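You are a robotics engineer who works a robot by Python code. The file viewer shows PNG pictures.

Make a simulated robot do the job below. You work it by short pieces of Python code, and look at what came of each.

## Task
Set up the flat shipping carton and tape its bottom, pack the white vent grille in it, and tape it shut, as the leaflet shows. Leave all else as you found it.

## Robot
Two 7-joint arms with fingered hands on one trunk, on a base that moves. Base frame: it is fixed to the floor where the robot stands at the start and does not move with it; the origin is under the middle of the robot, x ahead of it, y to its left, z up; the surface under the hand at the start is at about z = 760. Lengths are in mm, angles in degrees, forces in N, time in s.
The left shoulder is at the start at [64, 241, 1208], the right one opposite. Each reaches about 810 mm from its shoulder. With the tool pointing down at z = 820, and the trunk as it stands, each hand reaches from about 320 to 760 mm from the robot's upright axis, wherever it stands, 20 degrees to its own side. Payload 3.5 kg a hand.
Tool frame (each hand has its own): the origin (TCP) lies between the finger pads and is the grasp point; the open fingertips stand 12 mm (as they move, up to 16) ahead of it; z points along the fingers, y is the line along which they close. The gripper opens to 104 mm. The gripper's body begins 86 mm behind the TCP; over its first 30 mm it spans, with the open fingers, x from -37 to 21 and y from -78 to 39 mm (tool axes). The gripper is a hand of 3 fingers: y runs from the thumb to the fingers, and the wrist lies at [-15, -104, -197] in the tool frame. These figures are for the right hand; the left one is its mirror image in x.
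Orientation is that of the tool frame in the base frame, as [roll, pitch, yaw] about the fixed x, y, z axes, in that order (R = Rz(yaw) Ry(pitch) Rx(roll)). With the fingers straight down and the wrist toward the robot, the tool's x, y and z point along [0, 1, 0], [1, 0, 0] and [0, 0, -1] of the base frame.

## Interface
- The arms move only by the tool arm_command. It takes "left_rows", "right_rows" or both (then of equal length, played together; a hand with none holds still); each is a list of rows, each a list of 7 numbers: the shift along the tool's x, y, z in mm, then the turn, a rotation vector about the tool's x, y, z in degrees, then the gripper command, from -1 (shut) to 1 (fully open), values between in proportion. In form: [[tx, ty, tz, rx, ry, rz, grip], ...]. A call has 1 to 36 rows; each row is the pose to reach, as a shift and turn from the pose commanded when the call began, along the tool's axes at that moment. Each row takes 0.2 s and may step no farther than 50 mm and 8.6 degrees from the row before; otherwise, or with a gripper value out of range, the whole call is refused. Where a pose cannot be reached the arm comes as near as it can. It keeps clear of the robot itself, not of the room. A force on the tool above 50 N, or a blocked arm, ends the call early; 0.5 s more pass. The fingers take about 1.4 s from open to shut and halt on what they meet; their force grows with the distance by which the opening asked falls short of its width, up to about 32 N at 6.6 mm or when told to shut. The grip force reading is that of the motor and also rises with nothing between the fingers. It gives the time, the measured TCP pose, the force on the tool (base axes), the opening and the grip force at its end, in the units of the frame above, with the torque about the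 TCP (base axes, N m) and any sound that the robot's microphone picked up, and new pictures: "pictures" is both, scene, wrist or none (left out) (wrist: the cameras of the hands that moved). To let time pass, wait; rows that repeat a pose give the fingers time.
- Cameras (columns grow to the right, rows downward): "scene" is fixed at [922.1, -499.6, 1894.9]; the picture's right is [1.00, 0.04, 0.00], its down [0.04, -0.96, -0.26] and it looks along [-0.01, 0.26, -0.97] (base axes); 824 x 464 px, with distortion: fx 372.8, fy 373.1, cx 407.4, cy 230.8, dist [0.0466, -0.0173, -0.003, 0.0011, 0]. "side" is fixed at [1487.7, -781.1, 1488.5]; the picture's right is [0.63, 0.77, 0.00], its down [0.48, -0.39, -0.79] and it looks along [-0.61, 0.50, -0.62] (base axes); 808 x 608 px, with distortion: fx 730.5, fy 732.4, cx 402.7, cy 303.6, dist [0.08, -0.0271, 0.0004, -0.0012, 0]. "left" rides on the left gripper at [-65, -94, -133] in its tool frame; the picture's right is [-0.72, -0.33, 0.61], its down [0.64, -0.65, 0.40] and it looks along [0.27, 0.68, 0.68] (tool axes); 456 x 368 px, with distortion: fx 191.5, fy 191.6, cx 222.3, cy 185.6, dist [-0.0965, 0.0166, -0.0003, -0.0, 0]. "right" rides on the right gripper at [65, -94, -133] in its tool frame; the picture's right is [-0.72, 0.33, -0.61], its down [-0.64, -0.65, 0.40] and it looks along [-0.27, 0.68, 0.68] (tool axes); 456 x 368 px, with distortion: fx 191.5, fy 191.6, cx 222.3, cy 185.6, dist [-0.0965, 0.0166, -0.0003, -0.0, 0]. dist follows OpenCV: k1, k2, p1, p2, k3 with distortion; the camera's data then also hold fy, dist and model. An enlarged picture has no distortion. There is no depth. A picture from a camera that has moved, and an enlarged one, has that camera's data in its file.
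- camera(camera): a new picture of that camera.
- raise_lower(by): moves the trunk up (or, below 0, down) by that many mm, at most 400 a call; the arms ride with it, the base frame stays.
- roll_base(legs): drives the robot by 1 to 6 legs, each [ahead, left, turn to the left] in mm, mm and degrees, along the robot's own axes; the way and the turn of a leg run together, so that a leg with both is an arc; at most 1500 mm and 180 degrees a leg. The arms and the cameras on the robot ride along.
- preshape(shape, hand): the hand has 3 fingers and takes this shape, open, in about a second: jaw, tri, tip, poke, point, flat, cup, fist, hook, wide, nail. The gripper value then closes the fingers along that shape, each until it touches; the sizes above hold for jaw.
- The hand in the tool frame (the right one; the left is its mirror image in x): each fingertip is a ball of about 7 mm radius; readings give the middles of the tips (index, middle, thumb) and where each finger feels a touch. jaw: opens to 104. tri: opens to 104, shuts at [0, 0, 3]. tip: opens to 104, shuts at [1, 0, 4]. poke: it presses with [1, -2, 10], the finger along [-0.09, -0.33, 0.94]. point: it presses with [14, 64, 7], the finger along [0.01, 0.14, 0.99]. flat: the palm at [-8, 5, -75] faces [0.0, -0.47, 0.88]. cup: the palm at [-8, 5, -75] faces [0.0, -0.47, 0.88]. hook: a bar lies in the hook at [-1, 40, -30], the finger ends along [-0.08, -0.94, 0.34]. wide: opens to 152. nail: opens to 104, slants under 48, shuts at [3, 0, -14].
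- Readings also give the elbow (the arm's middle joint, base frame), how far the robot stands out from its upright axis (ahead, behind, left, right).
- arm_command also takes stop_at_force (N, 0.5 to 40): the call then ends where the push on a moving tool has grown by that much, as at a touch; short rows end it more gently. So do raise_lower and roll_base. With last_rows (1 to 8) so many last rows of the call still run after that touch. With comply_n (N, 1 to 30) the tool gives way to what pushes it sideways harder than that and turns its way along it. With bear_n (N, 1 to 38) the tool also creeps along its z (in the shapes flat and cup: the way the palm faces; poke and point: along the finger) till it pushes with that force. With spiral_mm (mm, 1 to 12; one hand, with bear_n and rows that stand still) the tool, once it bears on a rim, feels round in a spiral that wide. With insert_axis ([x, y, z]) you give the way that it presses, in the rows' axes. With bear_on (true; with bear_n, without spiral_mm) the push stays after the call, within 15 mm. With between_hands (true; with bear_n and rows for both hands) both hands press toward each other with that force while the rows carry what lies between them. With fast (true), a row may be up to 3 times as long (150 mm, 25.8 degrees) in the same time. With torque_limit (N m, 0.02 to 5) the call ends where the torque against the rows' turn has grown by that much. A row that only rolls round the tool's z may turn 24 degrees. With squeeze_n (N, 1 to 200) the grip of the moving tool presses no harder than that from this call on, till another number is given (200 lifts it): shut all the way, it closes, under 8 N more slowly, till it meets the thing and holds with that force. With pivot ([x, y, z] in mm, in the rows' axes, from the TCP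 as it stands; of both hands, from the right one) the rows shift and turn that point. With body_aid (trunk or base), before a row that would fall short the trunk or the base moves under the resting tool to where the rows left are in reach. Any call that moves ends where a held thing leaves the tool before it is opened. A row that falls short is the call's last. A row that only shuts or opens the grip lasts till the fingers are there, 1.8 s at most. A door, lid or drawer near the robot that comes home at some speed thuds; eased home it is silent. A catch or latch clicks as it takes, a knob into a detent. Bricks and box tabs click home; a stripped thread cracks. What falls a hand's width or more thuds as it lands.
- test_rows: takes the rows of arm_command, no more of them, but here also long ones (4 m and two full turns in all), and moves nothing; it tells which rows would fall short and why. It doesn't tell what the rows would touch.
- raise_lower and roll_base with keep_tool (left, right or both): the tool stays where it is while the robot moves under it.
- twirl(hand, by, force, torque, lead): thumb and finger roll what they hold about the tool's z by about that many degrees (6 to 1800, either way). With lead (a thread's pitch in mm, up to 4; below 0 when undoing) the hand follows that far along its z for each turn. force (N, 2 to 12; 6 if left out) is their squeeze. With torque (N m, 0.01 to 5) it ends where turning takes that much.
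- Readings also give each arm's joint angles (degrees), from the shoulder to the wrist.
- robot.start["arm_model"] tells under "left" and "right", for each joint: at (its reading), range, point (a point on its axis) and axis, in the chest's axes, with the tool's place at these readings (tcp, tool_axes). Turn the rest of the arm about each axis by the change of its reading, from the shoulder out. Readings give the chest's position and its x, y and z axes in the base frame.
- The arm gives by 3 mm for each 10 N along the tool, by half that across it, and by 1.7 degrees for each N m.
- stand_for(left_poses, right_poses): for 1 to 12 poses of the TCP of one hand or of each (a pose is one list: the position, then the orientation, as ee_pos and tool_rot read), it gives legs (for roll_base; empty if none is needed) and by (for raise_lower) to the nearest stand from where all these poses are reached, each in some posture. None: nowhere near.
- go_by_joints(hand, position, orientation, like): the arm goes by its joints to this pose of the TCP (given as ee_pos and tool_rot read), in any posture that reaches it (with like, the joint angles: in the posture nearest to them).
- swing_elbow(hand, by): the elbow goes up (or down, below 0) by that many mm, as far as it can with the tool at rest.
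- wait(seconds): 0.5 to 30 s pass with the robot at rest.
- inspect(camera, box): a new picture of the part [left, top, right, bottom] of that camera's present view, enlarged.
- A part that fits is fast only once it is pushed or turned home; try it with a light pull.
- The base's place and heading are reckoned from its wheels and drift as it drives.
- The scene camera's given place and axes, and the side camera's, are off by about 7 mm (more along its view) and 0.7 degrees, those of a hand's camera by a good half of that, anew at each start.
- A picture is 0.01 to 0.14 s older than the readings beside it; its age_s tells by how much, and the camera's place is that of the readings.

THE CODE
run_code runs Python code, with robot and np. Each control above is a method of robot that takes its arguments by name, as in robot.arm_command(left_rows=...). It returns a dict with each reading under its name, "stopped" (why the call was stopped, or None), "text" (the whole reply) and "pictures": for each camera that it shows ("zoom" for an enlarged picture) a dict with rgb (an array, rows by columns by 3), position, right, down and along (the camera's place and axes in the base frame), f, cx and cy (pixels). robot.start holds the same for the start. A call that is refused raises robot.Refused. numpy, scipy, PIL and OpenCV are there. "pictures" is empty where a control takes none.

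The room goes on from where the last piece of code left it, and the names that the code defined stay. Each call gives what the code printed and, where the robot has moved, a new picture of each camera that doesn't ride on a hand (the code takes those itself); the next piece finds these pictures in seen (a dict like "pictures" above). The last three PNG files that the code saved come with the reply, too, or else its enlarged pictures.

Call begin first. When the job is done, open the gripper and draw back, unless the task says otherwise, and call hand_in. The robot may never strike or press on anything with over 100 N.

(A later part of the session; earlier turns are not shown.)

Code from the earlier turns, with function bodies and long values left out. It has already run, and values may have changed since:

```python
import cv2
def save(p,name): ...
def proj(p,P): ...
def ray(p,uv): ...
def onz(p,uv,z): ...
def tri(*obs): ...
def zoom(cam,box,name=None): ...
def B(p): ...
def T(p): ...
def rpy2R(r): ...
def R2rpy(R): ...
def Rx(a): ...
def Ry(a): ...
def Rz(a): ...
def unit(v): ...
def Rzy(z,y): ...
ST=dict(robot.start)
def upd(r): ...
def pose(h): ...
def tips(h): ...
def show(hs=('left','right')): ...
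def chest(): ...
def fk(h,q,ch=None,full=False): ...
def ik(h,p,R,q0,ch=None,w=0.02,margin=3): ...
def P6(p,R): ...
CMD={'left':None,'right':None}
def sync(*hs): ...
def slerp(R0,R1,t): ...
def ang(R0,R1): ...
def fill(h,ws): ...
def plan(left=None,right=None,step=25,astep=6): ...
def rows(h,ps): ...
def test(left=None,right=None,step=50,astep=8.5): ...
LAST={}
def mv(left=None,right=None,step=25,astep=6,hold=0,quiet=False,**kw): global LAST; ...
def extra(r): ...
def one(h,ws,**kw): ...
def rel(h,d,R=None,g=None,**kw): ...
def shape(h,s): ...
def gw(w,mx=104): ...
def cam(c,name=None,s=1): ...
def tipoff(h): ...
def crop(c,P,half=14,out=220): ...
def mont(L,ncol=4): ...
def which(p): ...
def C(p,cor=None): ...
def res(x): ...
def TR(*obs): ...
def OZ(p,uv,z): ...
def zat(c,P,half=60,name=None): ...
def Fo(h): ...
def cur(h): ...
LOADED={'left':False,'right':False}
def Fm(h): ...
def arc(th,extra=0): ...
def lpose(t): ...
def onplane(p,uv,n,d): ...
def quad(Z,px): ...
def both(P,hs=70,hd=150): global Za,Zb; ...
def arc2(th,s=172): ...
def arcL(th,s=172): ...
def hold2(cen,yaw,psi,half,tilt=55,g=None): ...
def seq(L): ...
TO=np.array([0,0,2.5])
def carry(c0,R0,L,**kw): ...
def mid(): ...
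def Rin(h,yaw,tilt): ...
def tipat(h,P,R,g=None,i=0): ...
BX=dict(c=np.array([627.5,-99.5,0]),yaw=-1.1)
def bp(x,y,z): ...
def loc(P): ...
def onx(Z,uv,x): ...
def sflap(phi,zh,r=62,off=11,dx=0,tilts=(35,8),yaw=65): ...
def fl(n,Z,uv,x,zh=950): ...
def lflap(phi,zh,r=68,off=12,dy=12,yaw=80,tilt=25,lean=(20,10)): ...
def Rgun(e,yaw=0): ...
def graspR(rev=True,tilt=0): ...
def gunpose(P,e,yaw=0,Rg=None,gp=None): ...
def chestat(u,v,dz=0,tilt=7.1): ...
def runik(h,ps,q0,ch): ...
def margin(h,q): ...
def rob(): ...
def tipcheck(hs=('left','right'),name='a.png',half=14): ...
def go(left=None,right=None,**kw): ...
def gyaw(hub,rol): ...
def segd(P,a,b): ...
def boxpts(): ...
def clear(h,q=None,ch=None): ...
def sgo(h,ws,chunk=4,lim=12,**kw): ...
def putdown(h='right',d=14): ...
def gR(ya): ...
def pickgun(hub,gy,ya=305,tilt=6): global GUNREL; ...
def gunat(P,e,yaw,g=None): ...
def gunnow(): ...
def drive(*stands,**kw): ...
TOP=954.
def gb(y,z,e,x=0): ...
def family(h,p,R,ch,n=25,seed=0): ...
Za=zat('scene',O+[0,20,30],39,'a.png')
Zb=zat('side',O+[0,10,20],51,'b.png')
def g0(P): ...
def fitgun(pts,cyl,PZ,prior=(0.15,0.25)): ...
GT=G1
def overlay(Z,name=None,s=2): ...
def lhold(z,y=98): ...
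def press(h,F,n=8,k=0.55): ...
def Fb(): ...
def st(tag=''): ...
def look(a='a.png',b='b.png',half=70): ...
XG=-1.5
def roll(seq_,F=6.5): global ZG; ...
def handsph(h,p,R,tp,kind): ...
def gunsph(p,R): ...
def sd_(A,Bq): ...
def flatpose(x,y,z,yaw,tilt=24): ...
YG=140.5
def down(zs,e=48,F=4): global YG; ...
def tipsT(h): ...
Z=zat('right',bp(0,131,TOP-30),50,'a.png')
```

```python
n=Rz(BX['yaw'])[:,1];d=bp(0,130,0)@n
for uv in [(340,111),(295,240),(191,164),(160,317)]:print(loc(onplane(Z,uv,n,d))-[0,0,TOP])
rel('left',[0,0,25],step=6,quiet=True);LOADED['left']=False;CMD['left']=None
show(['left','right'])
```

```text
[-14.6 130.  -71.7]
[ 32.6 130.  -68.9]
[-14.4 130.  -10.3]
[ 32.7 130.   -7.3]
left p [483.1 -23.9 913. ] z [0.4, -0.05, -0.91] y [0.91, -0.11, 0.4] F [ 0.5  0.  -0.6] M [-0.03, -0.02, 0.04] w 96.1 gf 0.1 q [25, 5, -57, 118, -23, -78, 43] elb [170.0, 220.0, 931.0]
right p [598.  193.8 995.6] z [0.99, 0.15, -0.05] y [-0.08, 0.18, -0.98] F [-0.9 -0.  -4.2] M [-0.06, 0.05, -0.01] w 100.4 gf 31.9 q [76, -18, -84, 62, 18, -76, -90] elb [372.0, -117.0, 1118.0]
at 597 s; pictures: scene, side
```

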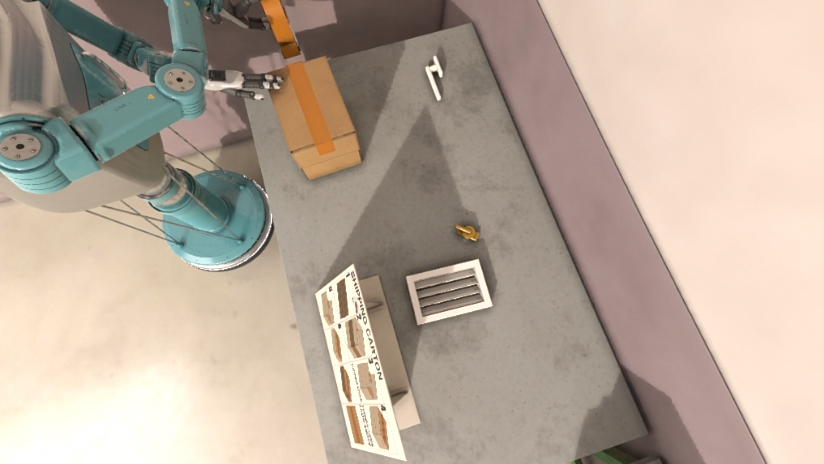

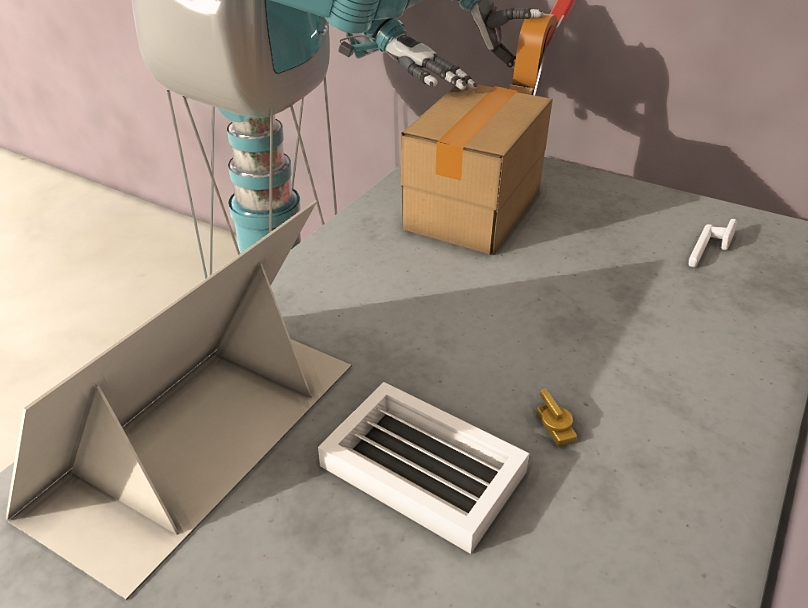

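```python
ok=sgo('right',[gb(205,10,42,XG),gb(170,50,52,XG),gb(60,60,80,XG),gb(-100,60,98,XG)],step=22,astep=5)
if ok:
    Rl=Rin('left',20,35)
    p=pose('left')[0]
    sgo('left',[(p+[-20,10,70],None),(np.array([430,200,1050.]),Rl)],step=25)
print(BX,CMD['right'][0])
```

```text
right p [ 637.8 -251.7 1129.5] z [0.99, 0.16, 0.03] y [-0.15, 0.95, -0.28] F [ 0.   0.1 -4.2] M [-0.07, -0.01, -0.01] w 100.2 gf 31.8 q [82, 81, -83, 119, 58, -3, -78] elb [245.0, -557.0, 1197.0]
  clear {'leaf': 268, 'box': 220, 'wall': 688, 'table': 357} 
NOT MOVED left hand would fall short: row 5, 6, 7 (row 5: joint 4 at its end (1 is at the shoulder); short by 41.0 mm and 3.0 degrees; the last pose is in reach with the trunk moved by 50.0 mm; with body_aid the robot looks for a place from which the rows are in reach)
{'c': array([630.6, -99.6,   0. ]), 'yaw': 5.2, 'top': 992, 'hx': 93, 'hy': 134} [ 636.7 -250.3 1128.8]
at 607 s; pictures: scene, side
```

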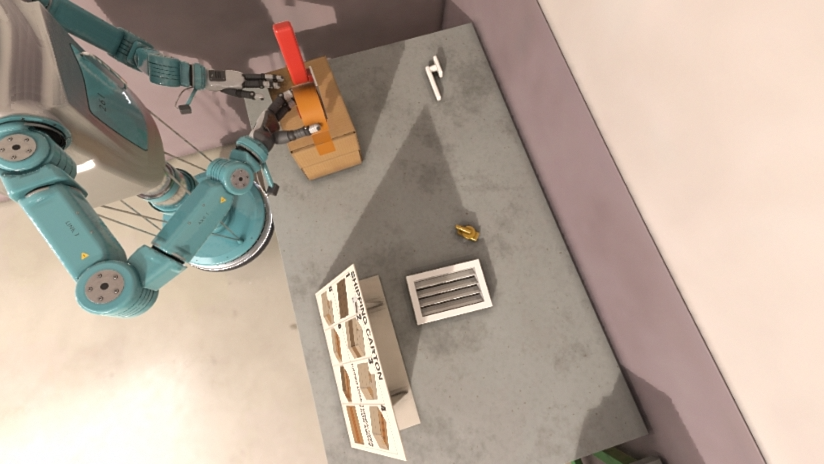

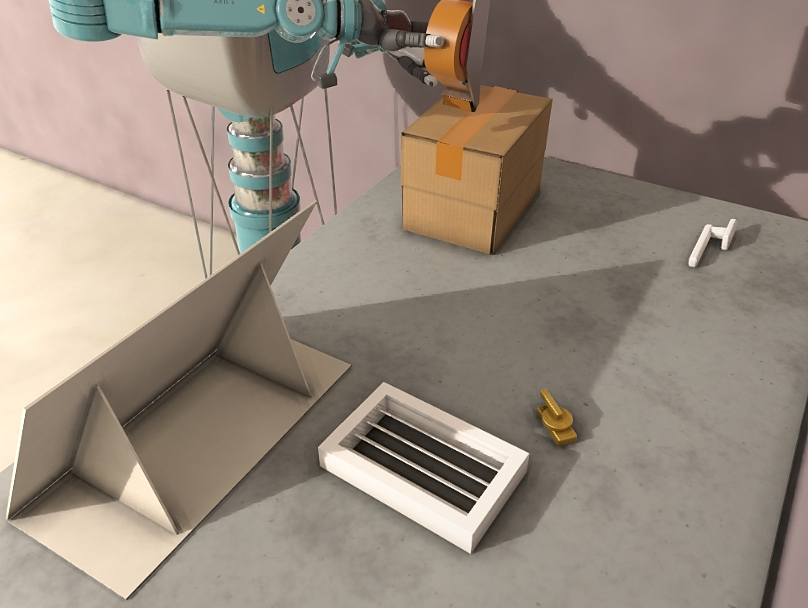

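```python
p=pose('left')[0]
sgo('left',[(p+[0,10,50],None),(np.array([500,230,990.]),Rin('left',15,35))],step=25)
shape('left','tip')
def gunflat(hub,gy,dz=0):
    Rgw=np.stack([Rz(gy)@[0,-1,0],Rz(gy)@[1,0,0],[0,0,1]],1)
    O=np.r_[hub[:2],789+dz]-Rgw@[-118,25.7,0];R=Rgw@GT['R'].T
    return (O-R@GT['p'],R,None)
A=gunflat(np.array([640,-280.]),-126,290)
print(A[0],A[1]);print(test(right=[A]))
```

```text
HALT {'leaf': 812, 'box': 264, 'wall': 21, 'table': 999} stopped in row 4 (left hand): the arm was blocked (forearm on something outside); the commanded pose is now the measured one
left p [495.9 145.2 981.5] z [0.5, -0.12, -0.86] y [0.84, -0.18, 0.52] F [ 0.4 -0.6  0.4] M [0.0, 0.01, 0.03] w 96.1 gf 0.1 q [24, 39, -35, 135, 7, -61, 39] elb [135.0, 386.0, 986.0]
  STOPPED: stopped in row 4 (left hand): the arm was blocked (forearm on something outside); the commanded pose is now the measured one
  clear {'leaf': 812, 'box': 264, 'wall': 21, 'table': 999} the left forearm leant on something, up to 29 N | stops so far: 1 | stopped in row 4 (left hand): the arm was blocked (forearm on something outside); the commanded pose is now the measured one
[ 637.2 -288.5 1085. ] [[-1.   0.2  0.1]
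 [ 0.2  1.   0.1]
 [-0.1  0.1 -1. ]]
every row is in reach
right fingertips at the last pose, as now bent (base frame): [[682.0, -2.0, 1090.0], [699.0, -1.0, 1084.0], [701.0, -117.0, 1080.0]]
at 612 s; pictures: scene, side
```

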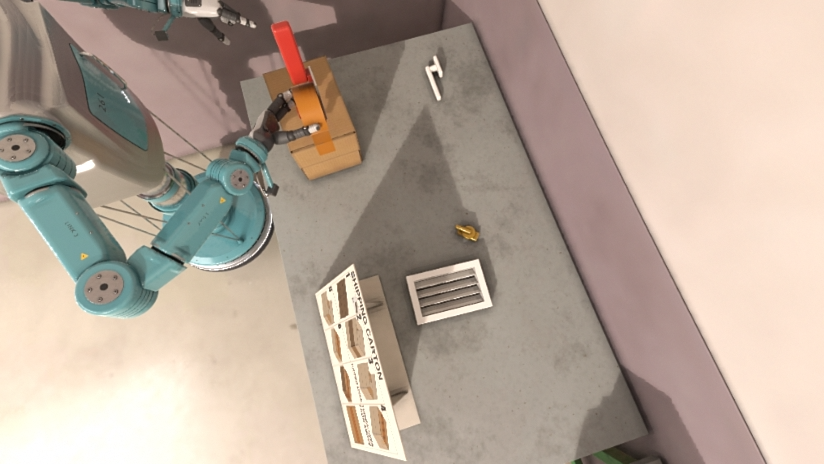

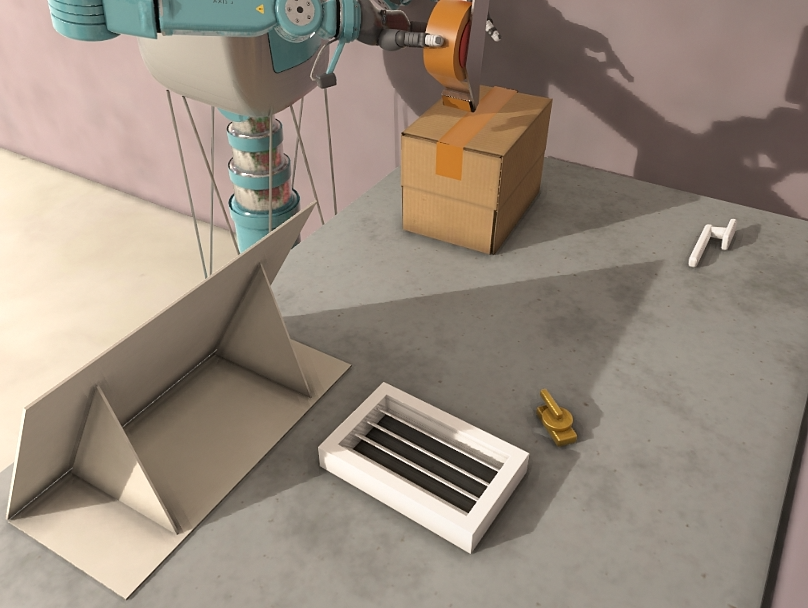

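```python
WALL=440
print(Fm('left'),ST['left_elbow'] if 'left_elbow' in ST else [k for k in ST])
r=upd(robot.swing_elbow(hand='left',by=-30));sync('left');print(extra(r));show('left');print(clear('left'))
```

```text
[ 0.7 -0.6 11. ] [0.5, 409.3, 985.8]
the left forearm leant on something, up to 8 N | stops so far: 1
left p [495.9 145.2 979.7] z [0.5, -0.12, -0.86] y [0.84, -0.18, 0.52] F [-0.3 -0.4  0.2] M [0.01, -0.0, -0.01] w 93.8 gf 0.1 q [19, 32, -28, 135, 9, -62, 29] elb [123.0, 358.0, 962.0]
{'leaf': 813, 'box': 264, 'wall': 20, 'table': 999}
at 616 s; pictures: scene, side
```

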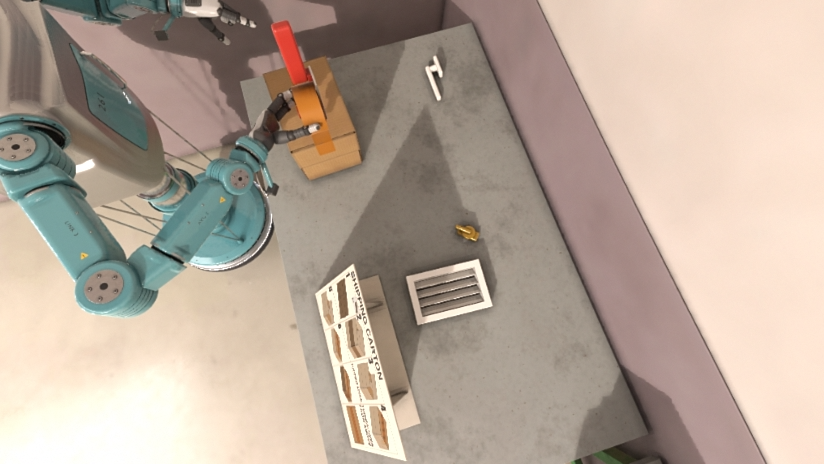

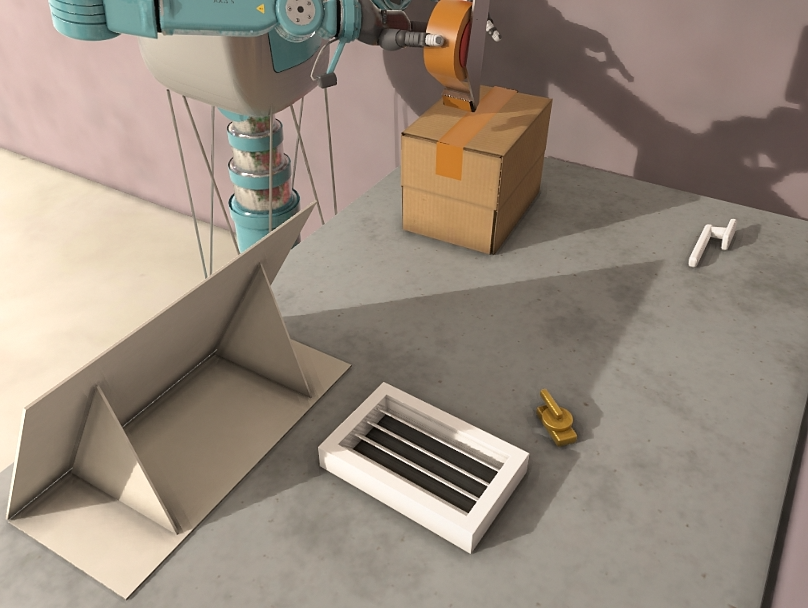

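```python
if sgo('right',[A],step=20,astep=5,chunk=3):
    drive((201,-179,29.4))
    print(chest()[0] if isinstance(chest(),tuple) else chest())
```

```text
right p [ 635.5 -288.5 1085.2] z [0.07, 0.05, -1.0] y [0.21, 0.98, 0.06] F [-0.6  0.7 -4.8] M [-0.04, 0.07, -0.01] w 100.6 gf 32.5 q [102, 57, -87, 72, 122, -73, -58] elb [352.0, -486.0, 1235.0]
  clear {'leaf': 267, 'box': 284, 'wall': 657, 'table': 413} stops so far: 1
stops so far: 1 (array([ 202.3, -178.7]), 28.599999999999998)
left p [566.  163.8 981.9] z [0.51, 0.07, -0.85] y [0.85, 0.12, 0.52] F [ 0.2 -0.3 -0.6] M [-0.03, 0.01, -0.01] w 100.5 gf 0.1 q [19, 32, -28, 135, 9, -62, 29] elb [141.0, 231.0, 964.0]
right p [ 850.2 -194.1 1085.1] z [0.05, 0.07, -1.0] y [-0.14, 0.99, 0.06] F [-0.1 -0.6 -3.8] M [-0.03, 0.05, -0.01] w 100.3 gf 32.2 q [102, 57, -87, 72, 122, -73, -58] elb [649.0, -476.0, 1234.0]
{'leaf': 746, 'box': 195, 'wall': 148, 'table': 286} {'leaf': 176, 'box': 270, 'wall': 702, 'table': 412}
[ 238.4 -160.  1215.9]
at 637 s; pictures: scene, side
```

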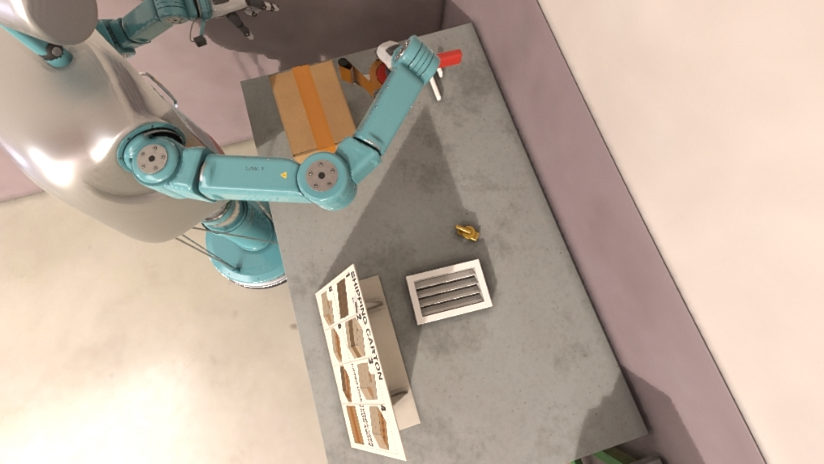

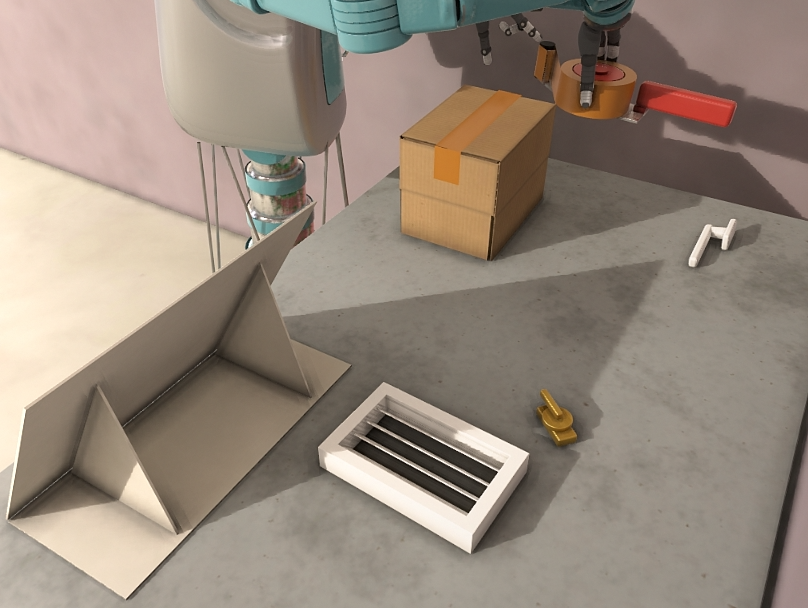

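```python
r=upd(robot.raise_lower(by=-80));sync();print(extra(r),clear('left'),clear('right'))
HUBP=np.array([895,-315.]);GYP=-105
print(test(right=[gunflat(HUBP,GYP,120),gunflat(HUBP,GYP,0)]))
sgo('right',[gunflat(HUBP,GYP,120),gunflat(HUBP,GYP,18)],step=15,astep=4,chunk=2,lim=20)
both(np.r_[HUBP,790],60,110)
```

```text
stops so far: 1 {'leaf': 734, 'box': 160, 'wall': 173, 'table': 209} {'leaf': 85, 'box': 169, 'wall': 701, 'table': 252}
every row is in reach
right fingertips at the last pose, as now bent (base frame): [[918.0, 41.0, 797.0], [934.0, 47.0, 793.0], [977.0, -59.0, 788.0]]
right p [ 896.9 -322.8  810.7] z [0.05, 0.07, -1.0] y [-0.16, 0.99, 0.06] F [-0.5  1.  -4.5] M [-0.05, 0.05, -0.01] w 100.3 gf 31.4 q [58, 54, -33, 51, 100, -84, -89] elb [643.0, -481.0, 1019.0]
  clear {'leaf': 54, 'box': 163, 'wall': 729, 'table': 194} stops so far: 1
at 647 s; pictures: scene, side, a.png, b.png
```

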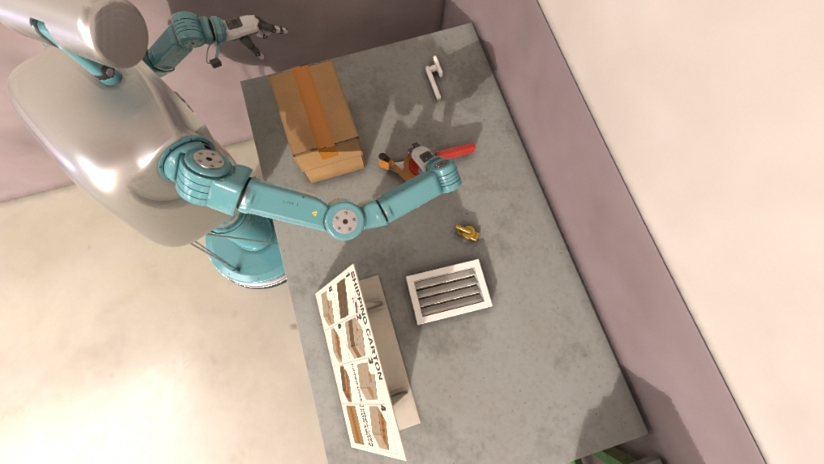

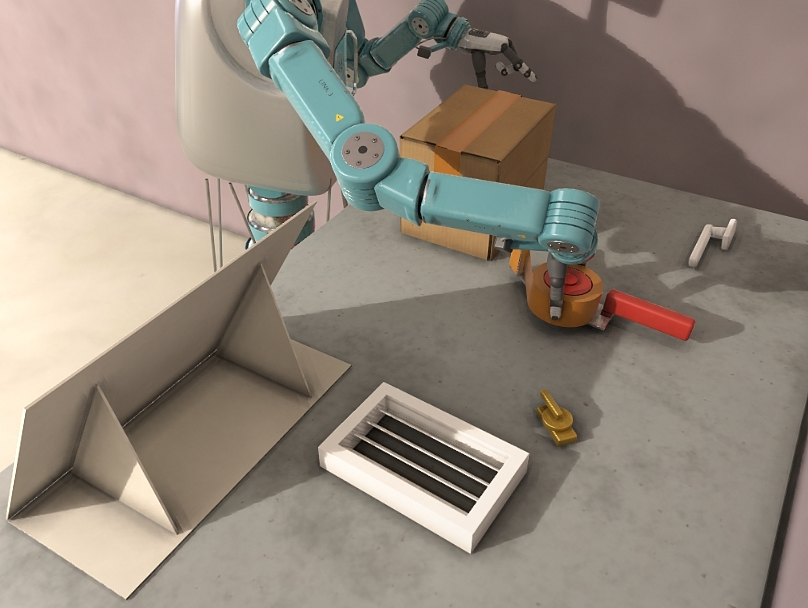

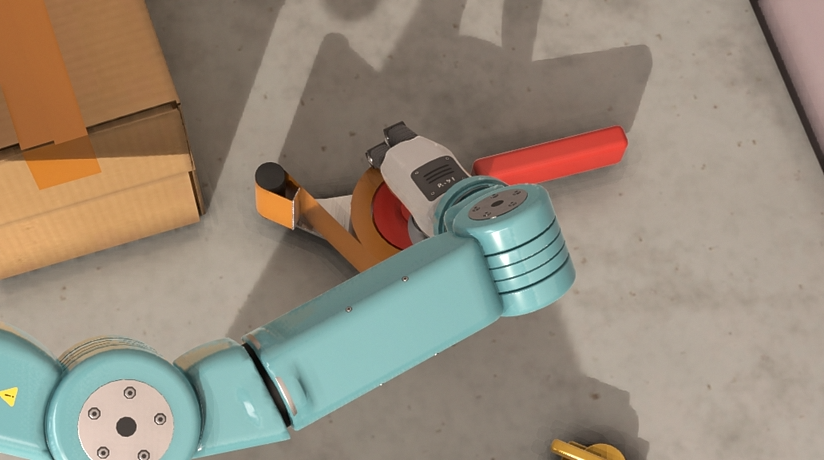

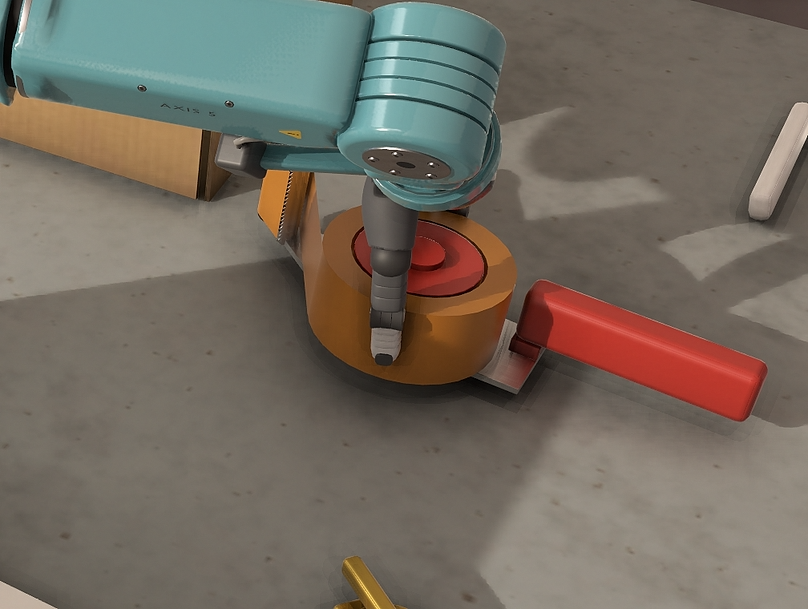

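```python
putdown('right',26)
p,R=pose('right')
sgo('right',[(p-80*R[:,2],R),(np.array([860,-270,980.]),R)],step=12,chunk=2,lim=20)
both(np.r_[HUBP,790],60,110)
```

```text
right p [ 895.6 -323.6  799. ] z [0.05, 0.08, -1.0] y [-0.16, 0.99, 0.07] F [ 0.2  0.3 -1.6] M [0.06, -0.06, 0.0] w 100.3 gf 31.9 q [57, 53, -33, 50, 100, -83, -91] elb [638.0, -478.0, 1014.0]
  STOPPED: stopped in row 11 (right hand): the force on the tool changed by as much as was asked; the commanded pose now lies on the row's line, as far along as the tool got
152.0 stops so far: 1
right p [ 860.5 -269.7  979.8] z [0.05, 0.07, -1.0] y [-0.16, 0.99, 0.06] F [ 0.2  0.3 -0.5] M [0.01, -0.0, -0.02] w 152.0 gf 0.0 q [69, 60, -31, 76, 102, -92, -60] elb [647.0, -499.0, 1069.0]
  clear {'leaf': 44, 'box': 181, 'wall': 729, 'table': 245} stops so far: 1
at 660 s; pictures: scene, side, a.png, b.png
```

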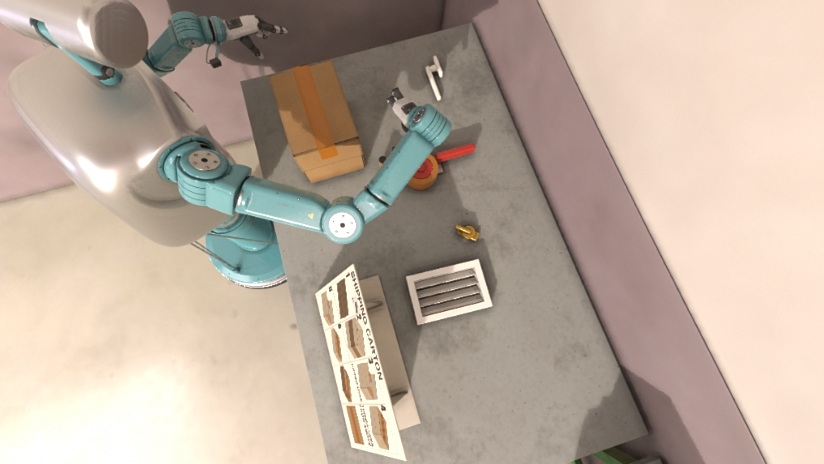

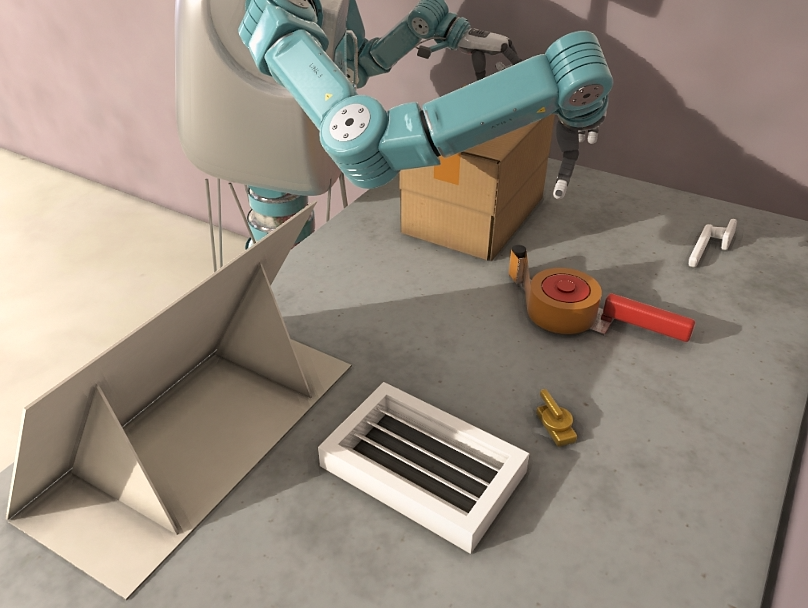

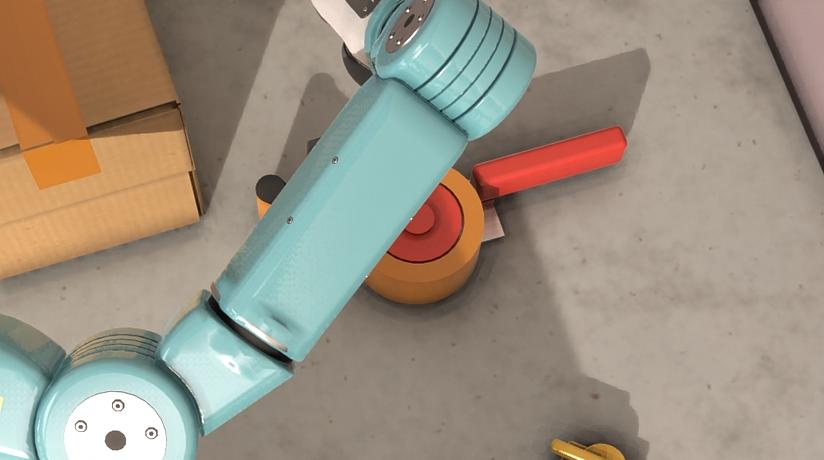

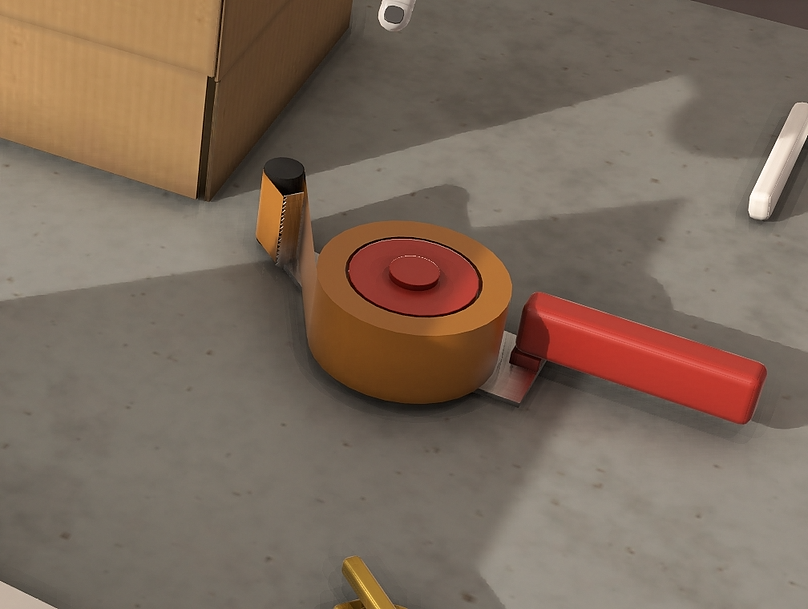

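```python
r=upd(robot.raise_lower(by=150));sync();print(extra(r),clear('left'),clear('right'))
print(TO)
both(bp(0,0,900),75,125)
```

```text
stops so far: 1 {'leaf': 760, 'box': 242, 'wall': 190, 'table': 357} {'leaf': 168, 'box': 245, 'wall': 747, 'table': 384}
[0.  0.  2.5]
at 663 s; pictures: scene, side, a.png, b.png
```

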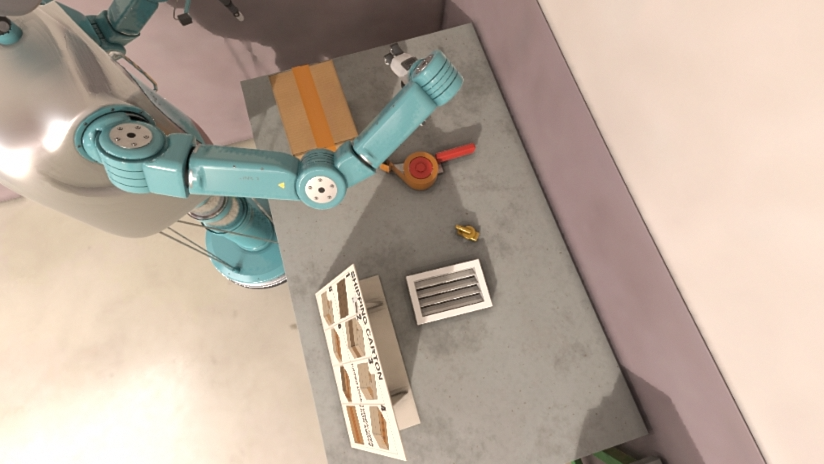

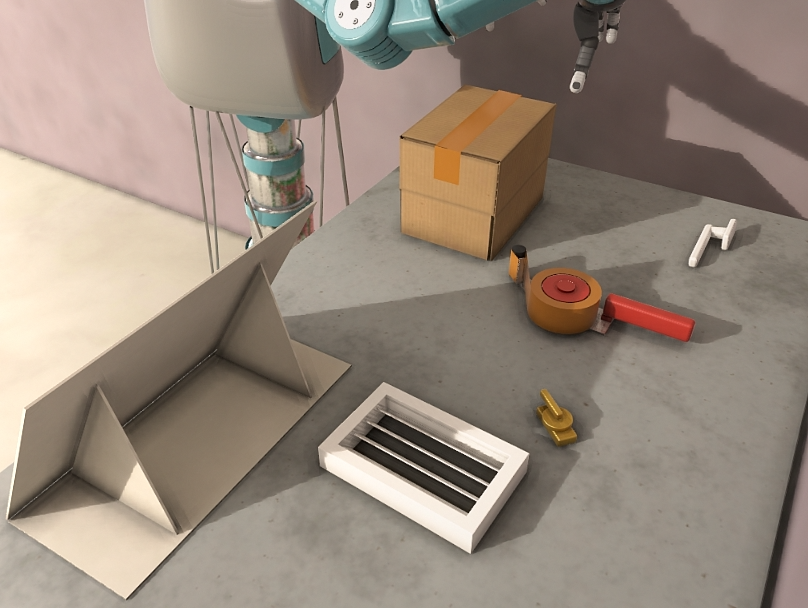

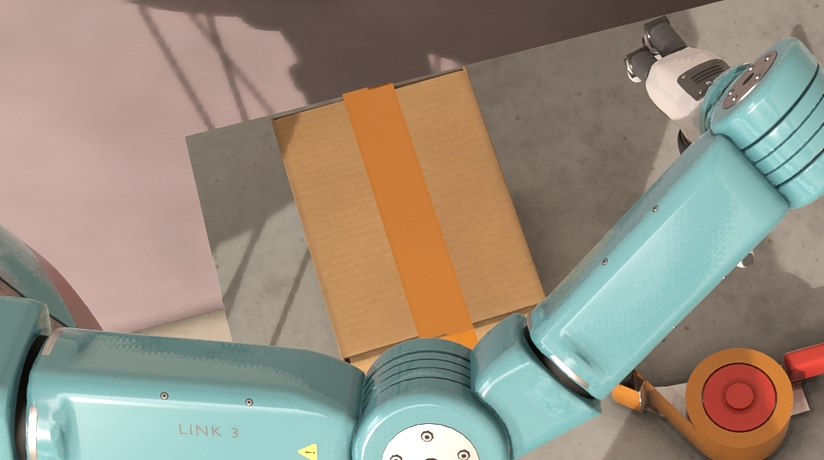

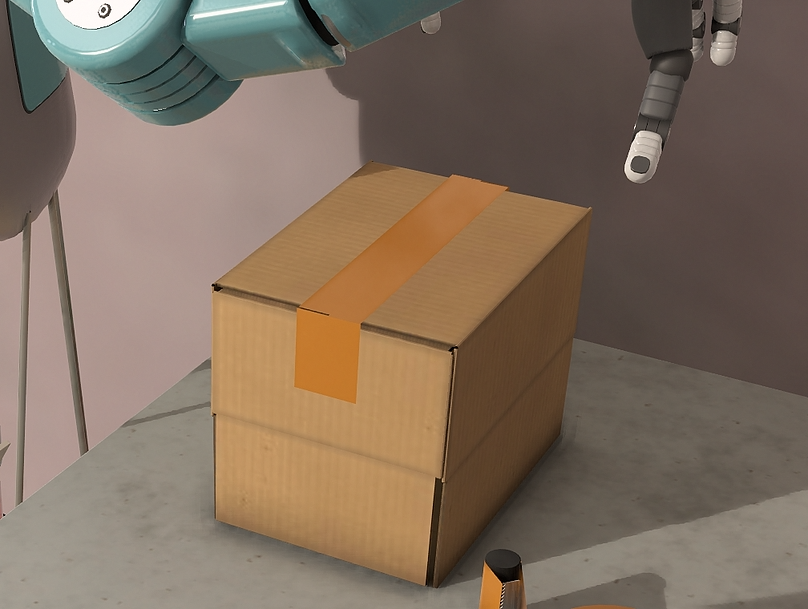

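```python
def setbox(NL,FL,FR,NR):
    c=(NL+FL+FR+NR)/4;ex=(FL+FR-NL-NR)/2;ey=(NL+FL-NR-FR)/2
    y1=np.degrees(np.arctan2(ex[1],ex[0]));y2=np.degrees(np.arctan2(-ey[0],ey[1]))
    print('c',c,'size',np.linalg.norm(ex).round(1),np.linalg.norm(ey).round(1),'yaw',round(y1,1),round(y2,1))
    BX['c']=np.array([c[0],c[1],0.]);BX['yaw']=float((y1+y2)/2)
NL=TR((Za,(272,118)),(Zb,(373,162)));FL=TR((Za,(466,67)),(Zb,(591,208)));NR=TR((Za,(343,359)),(Zb,(212,288)))
print(NL,FL,NR)
FR=OZ(Zb,(456,349),953);print(FR)
NL,FL,NR=[x[0] if isinstance(x,tuple) else x for x in (NL,FL,NR)]
setbox(NL,FL,FR,NR);BX['top']=956;BX['ridge']=0
drive((60,-165,2))
```

```text
(array([539.3,  15.9, 949.5]), [0.5, 0.5]) (array([724.9,  16.5, 952.4]), [0.5, 0.5]) (array([ 549.4, -244.1,  948.7]), [0.8, 0.8])
[ 736.5 -246.3  953. ]
c [ 637.5 -114.5  950.9] size 186.4 261.6 yaw -0.3 2.4
stops so far: 1 (array([  60.1, -161.1]), 1.5)
left p [ 541.4  -25.5 1052. ] z [0.49, -0.18, -0.85] y [0.81, -0.28, 0.52] F [-0.3  0.   0. ] M [-0.02, -0.02, 0.0] w 100.5 gf 0.0 q [15, 23, -22, 131, 12, -63, 18] elb [174.0, 190.0, 1013.0]
right p [ 607.2 -546.4 1130.8] z [0.08, 0.04, -1.0] y [0.31, 0.95, 0.06] F [ 0.4 -0.4  0. ] M [-0.02, 0.02, -0.04] w 152.0 gf 0.1 q [66, 46, -20, 62, 85, -102, -65] elb [323.0, -606.0, 1207.0]
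{'leaf': 670, 'box': 229, 'wall': 189, 'table': 359} {'leaf': 255, 'box': 429, 'wall': 783, 'table': 515}
at 665 s; pictures: scene, side
```

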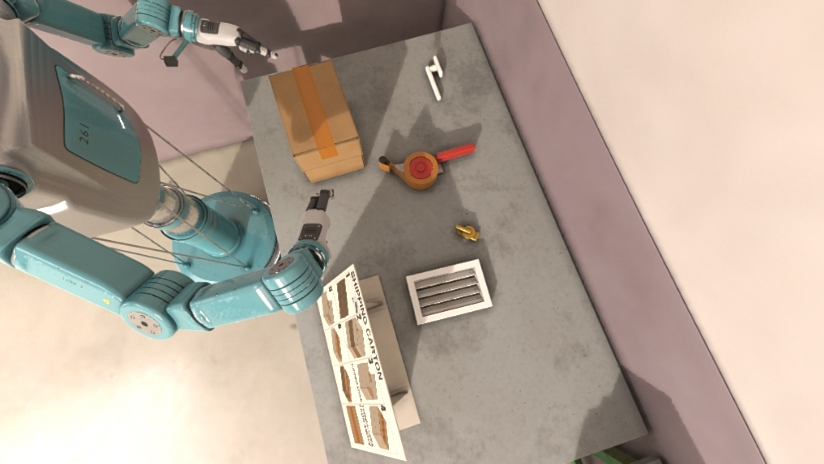

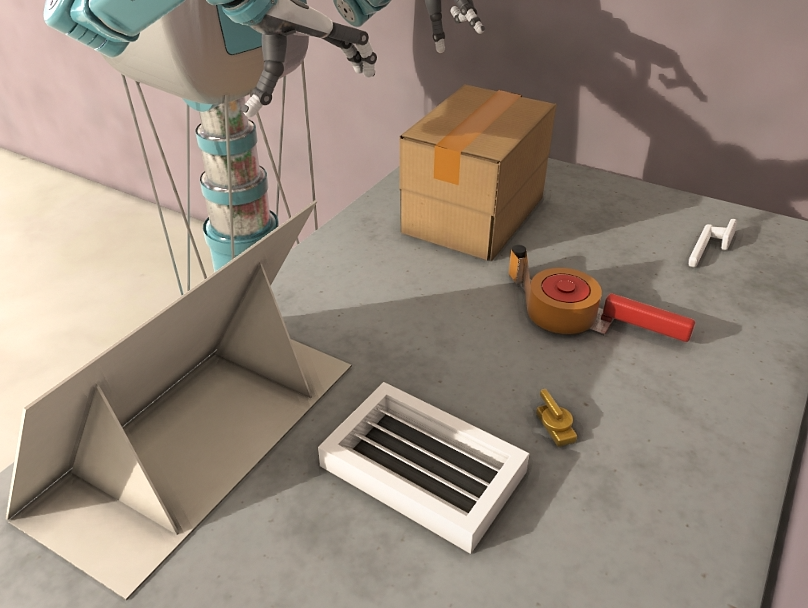

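```python
shape('right','tip')
cen=bp(0,0,901);YH=0.5
H=hold2(cen+[0,0,190],YH,-20,190)
print(test(left=[H['left']]).split('\n')[0]);print(test(right=[H['right']]).split('\n')[0])
ok=sgo('right',[H['right']],step=20,astep=5,chunk=2,lim=25)
ok=ok and sgo('left',[H['left']],step=15,astep=4,chunk=1,lim=40)
```

```text
every row is in reach
every row is in reach
right p [ 638.3 -303.  1091.2] z [0.19, 0.82, -0.54] y [0.94, 0.01, 0.34] F [-0.6  0.4  0.5] M [0.04, 0.04, 0.03] w 95.5 gf 0.1 q [28, 23, -6, 98, 67, -51, 17] elb [257.0, -514.0, 1039.0]
  clear {'leaf': 171, 'box': 255, 'wall': 784, 'table': 346} stops so far: 1
left p [ 634.8   76.6 1093. ] z [0.2, -0.82, -0.54] y [0.94, 0.01, 0.34] F [0.8 0.2 0. ] M [-0.02, 0.02, 0.01] w 100.5 gf 0.1 q [30, 31, -3, 89, 84, -54, 5] elb [234.0, 235.0, 1064.0]
  clear {'leaf': 814, 'box': 255, 'wall': 144, 'table': 344} stops so far: 1
at 695 s; pictures: scene, side
```

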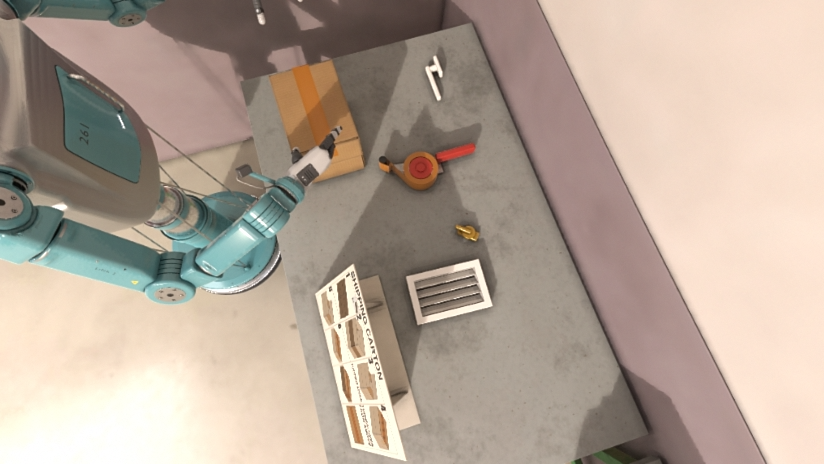

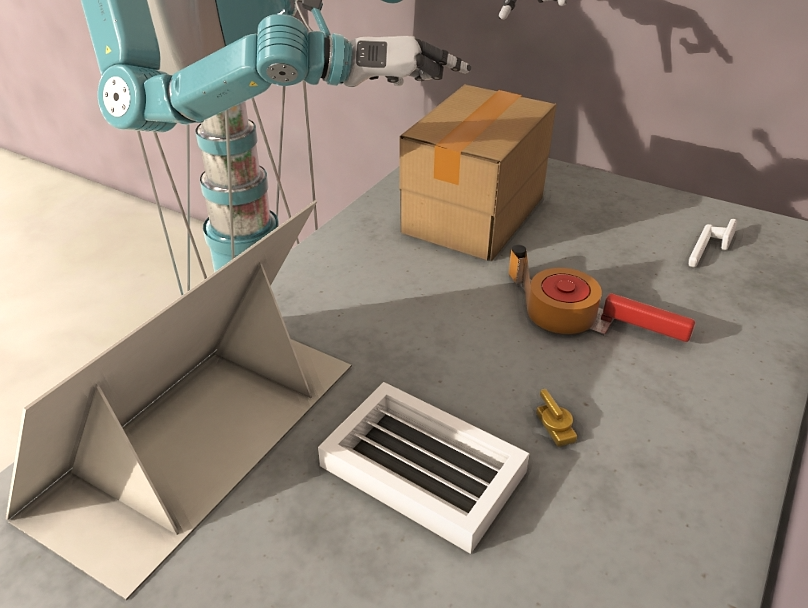

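```python
r=upd(robot.raise_lower(by=-70));sync();print(extra(r),clear('left'),clear('right'))
H=hold2(cen,YH,-45,160)
c2=cen+[-15,-15,0]
L=[hold2(cen,YH,-45,160),hold2(cen,YH,-45,143),hold2(cen+[0,0,55],YH,-45,143),hold2(c2+[0,0,55],YH,0,143),hold2(c2+[0,0,45],YH,49,143),hold2(np.r_[c2[:2],853],YH,49,143)]
print(test(**seq(L)))
ok=sgo('right',[H['right']],step=15,astep=4,chunk=2,lim=25)
ok=ok and sgo('left',[H['left']],step=15,astep=4,chunk=1,lim=40)
print(ST['left_fingertips'],ST['right_fingertips'])
for h in('left','right'):print([loc(t) for t in tips(h)])
```

```text
stops so far: 1 {'leaf': 808, 'box': 217, 'wall': 134, 'table': 274} {'leaf': 138, 'box': 215, 'wall': 783, 'table': 275}
every row is in reach
left fingertips at the last pose, as now bent (base frame): [[618.0, 230.0, 810.0], [581.0, 266.0, 869.0], [546.0, 205.0, 899.0]]
right fingertips at the last pose, as now bent (base frame): [[714.0, -38.0, 808.0], [707.0, -90.0, 867.0], [643.0, -66.0, 896.0]]
right p [ 640.9 -274.5  901.5] z [0.4, 0.82, -0.4] y [0.7, 0.01, 0.71] F [-1.1  0.1  0.4] M [0.03, -0.02, 0.02] w 95.5 gf 0.1 q [19, 11, -4, 78, 112, -39, -63] elb [218.0, -456.0, 931.0]
  clear {'leaf': 113, 'box': 155, 'wall': 783, 'table': 89} stops so far: 1
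left p [632.3  46.9 902. ] z [0.41, -0.82, -0.41] y [0.71, 0.01, 0.71] F [ 0.8  0.4 -0.8] M [0.01, 0.02, 0.01] w 100.5 gf 0.2 q [21, 12, 9, 72, 107, -54, -61] elb [220.0, 148.0, 936.0]
  clear {'leaf': 748, 'box': 158, 'wall': 176, 'table': 92} stops so far: 1
[[0.2, 56.4, 3.2], [8.6, -3.1, -47.2], [0.1, -59.9, 1.6]] [[1.4, 57.4, 2.7], [-8.8, -4.1, -47.0], [-0.1, -59.1, 0.7]]
[array([ 39. , 158.5, 940.4]), array([-18.2, 205.2, 914. ]), array([-43.9, 160.6, 859. ])]
[array([  41.2, -157.3,  941.9]), array([ -16.9, -203.3,  912.6]), array([ -41.1, -159.1,  859.5])]
at 716 s; pictures: scene, side
```

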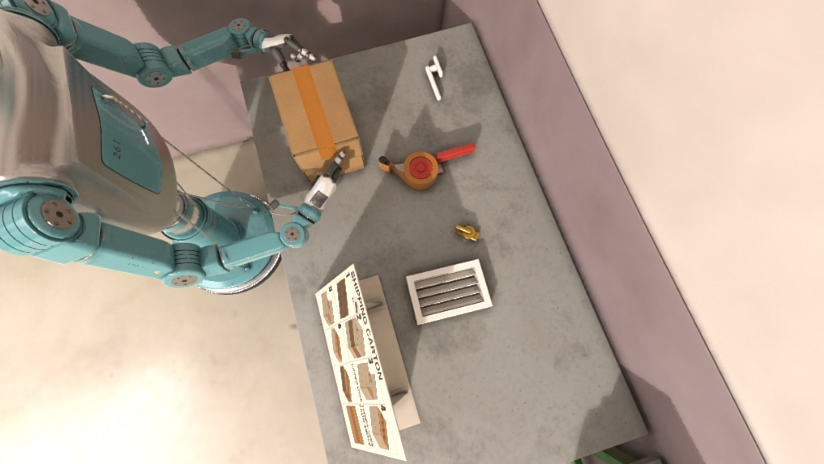

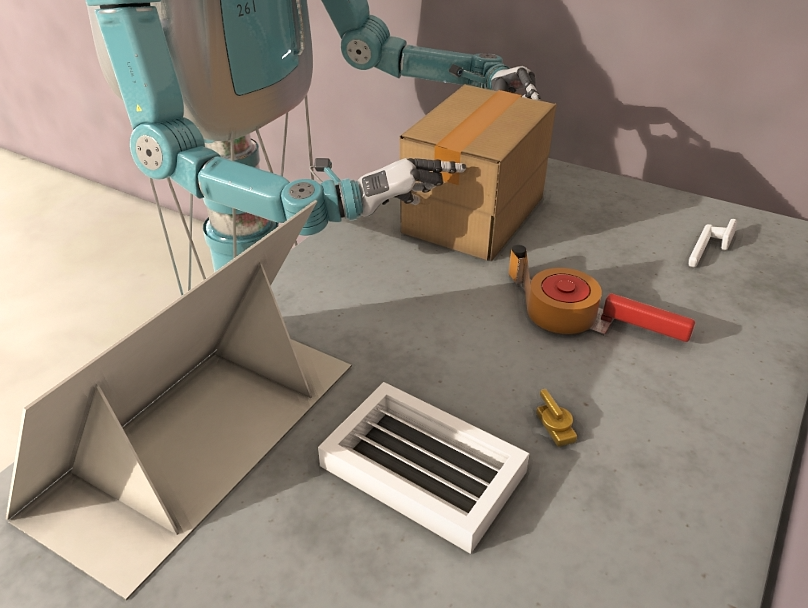

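```python
cen=bp(0,0,898.5)
go(**seq([hold2(cen,YH,-42,148)]),step=4,stop_at_force=4,quiet=True)
mv(left=(None,),right=(None,),hold=11,bear_n=5,between_hands=True)
print(ST['left_fingertips'],ST['right_fingertips'])
for h in('left','right'):print([loc(t) for t in tips(h)[[0,2]]])
both(bp(0,0,900),75,125)
```

```text
left_touch: [[-4.4, 62.9, 5.9], -, [-2.5, -64.7, 6.7]] | stops so far: 1
left p [636.8  25.8 897.9] z [0.39, -0.81, -0.43] y [0.74, 0.0, 0.67] F [-0.3  6.7 -1.3] M [0.03, 0.01, 0.01] w 96.7 gf 0.1 q [21, 11, 6, 74, 104, -51, -56] elb [220.0, 142.0, 936.0]
right p [ 636.4 -256.8  898. ] z [0.37, 0.82, -0.43] y [0.74, 0.02, 0.67] F [-1.1 -6.6 -0.7] M [-0.16, -0.01, 0.14] w 93.1 gf 0.0 q [18, 12, -9, 81, 110, -34, -58] elb [218.0, -457.0, 930.0]
[[0.1, 61.1, 2.6], [8.6, -3.1, -47.2], [1.6, -57.9, 1.0]] [[0.1, 57.3, 1.7], [-8.8, -4.1, -47.0], [1.1, -58.1, 0.5]]
[array([ 48.2, 137.7, 937.7]), array([-39.8, 140.9, 857.7])]
[array([  39.2, -140.6,  935.9]), array([ -47.2, -141.4,  859.3])]
at 724 s; pictures: scene, side, a.png, b.png
```

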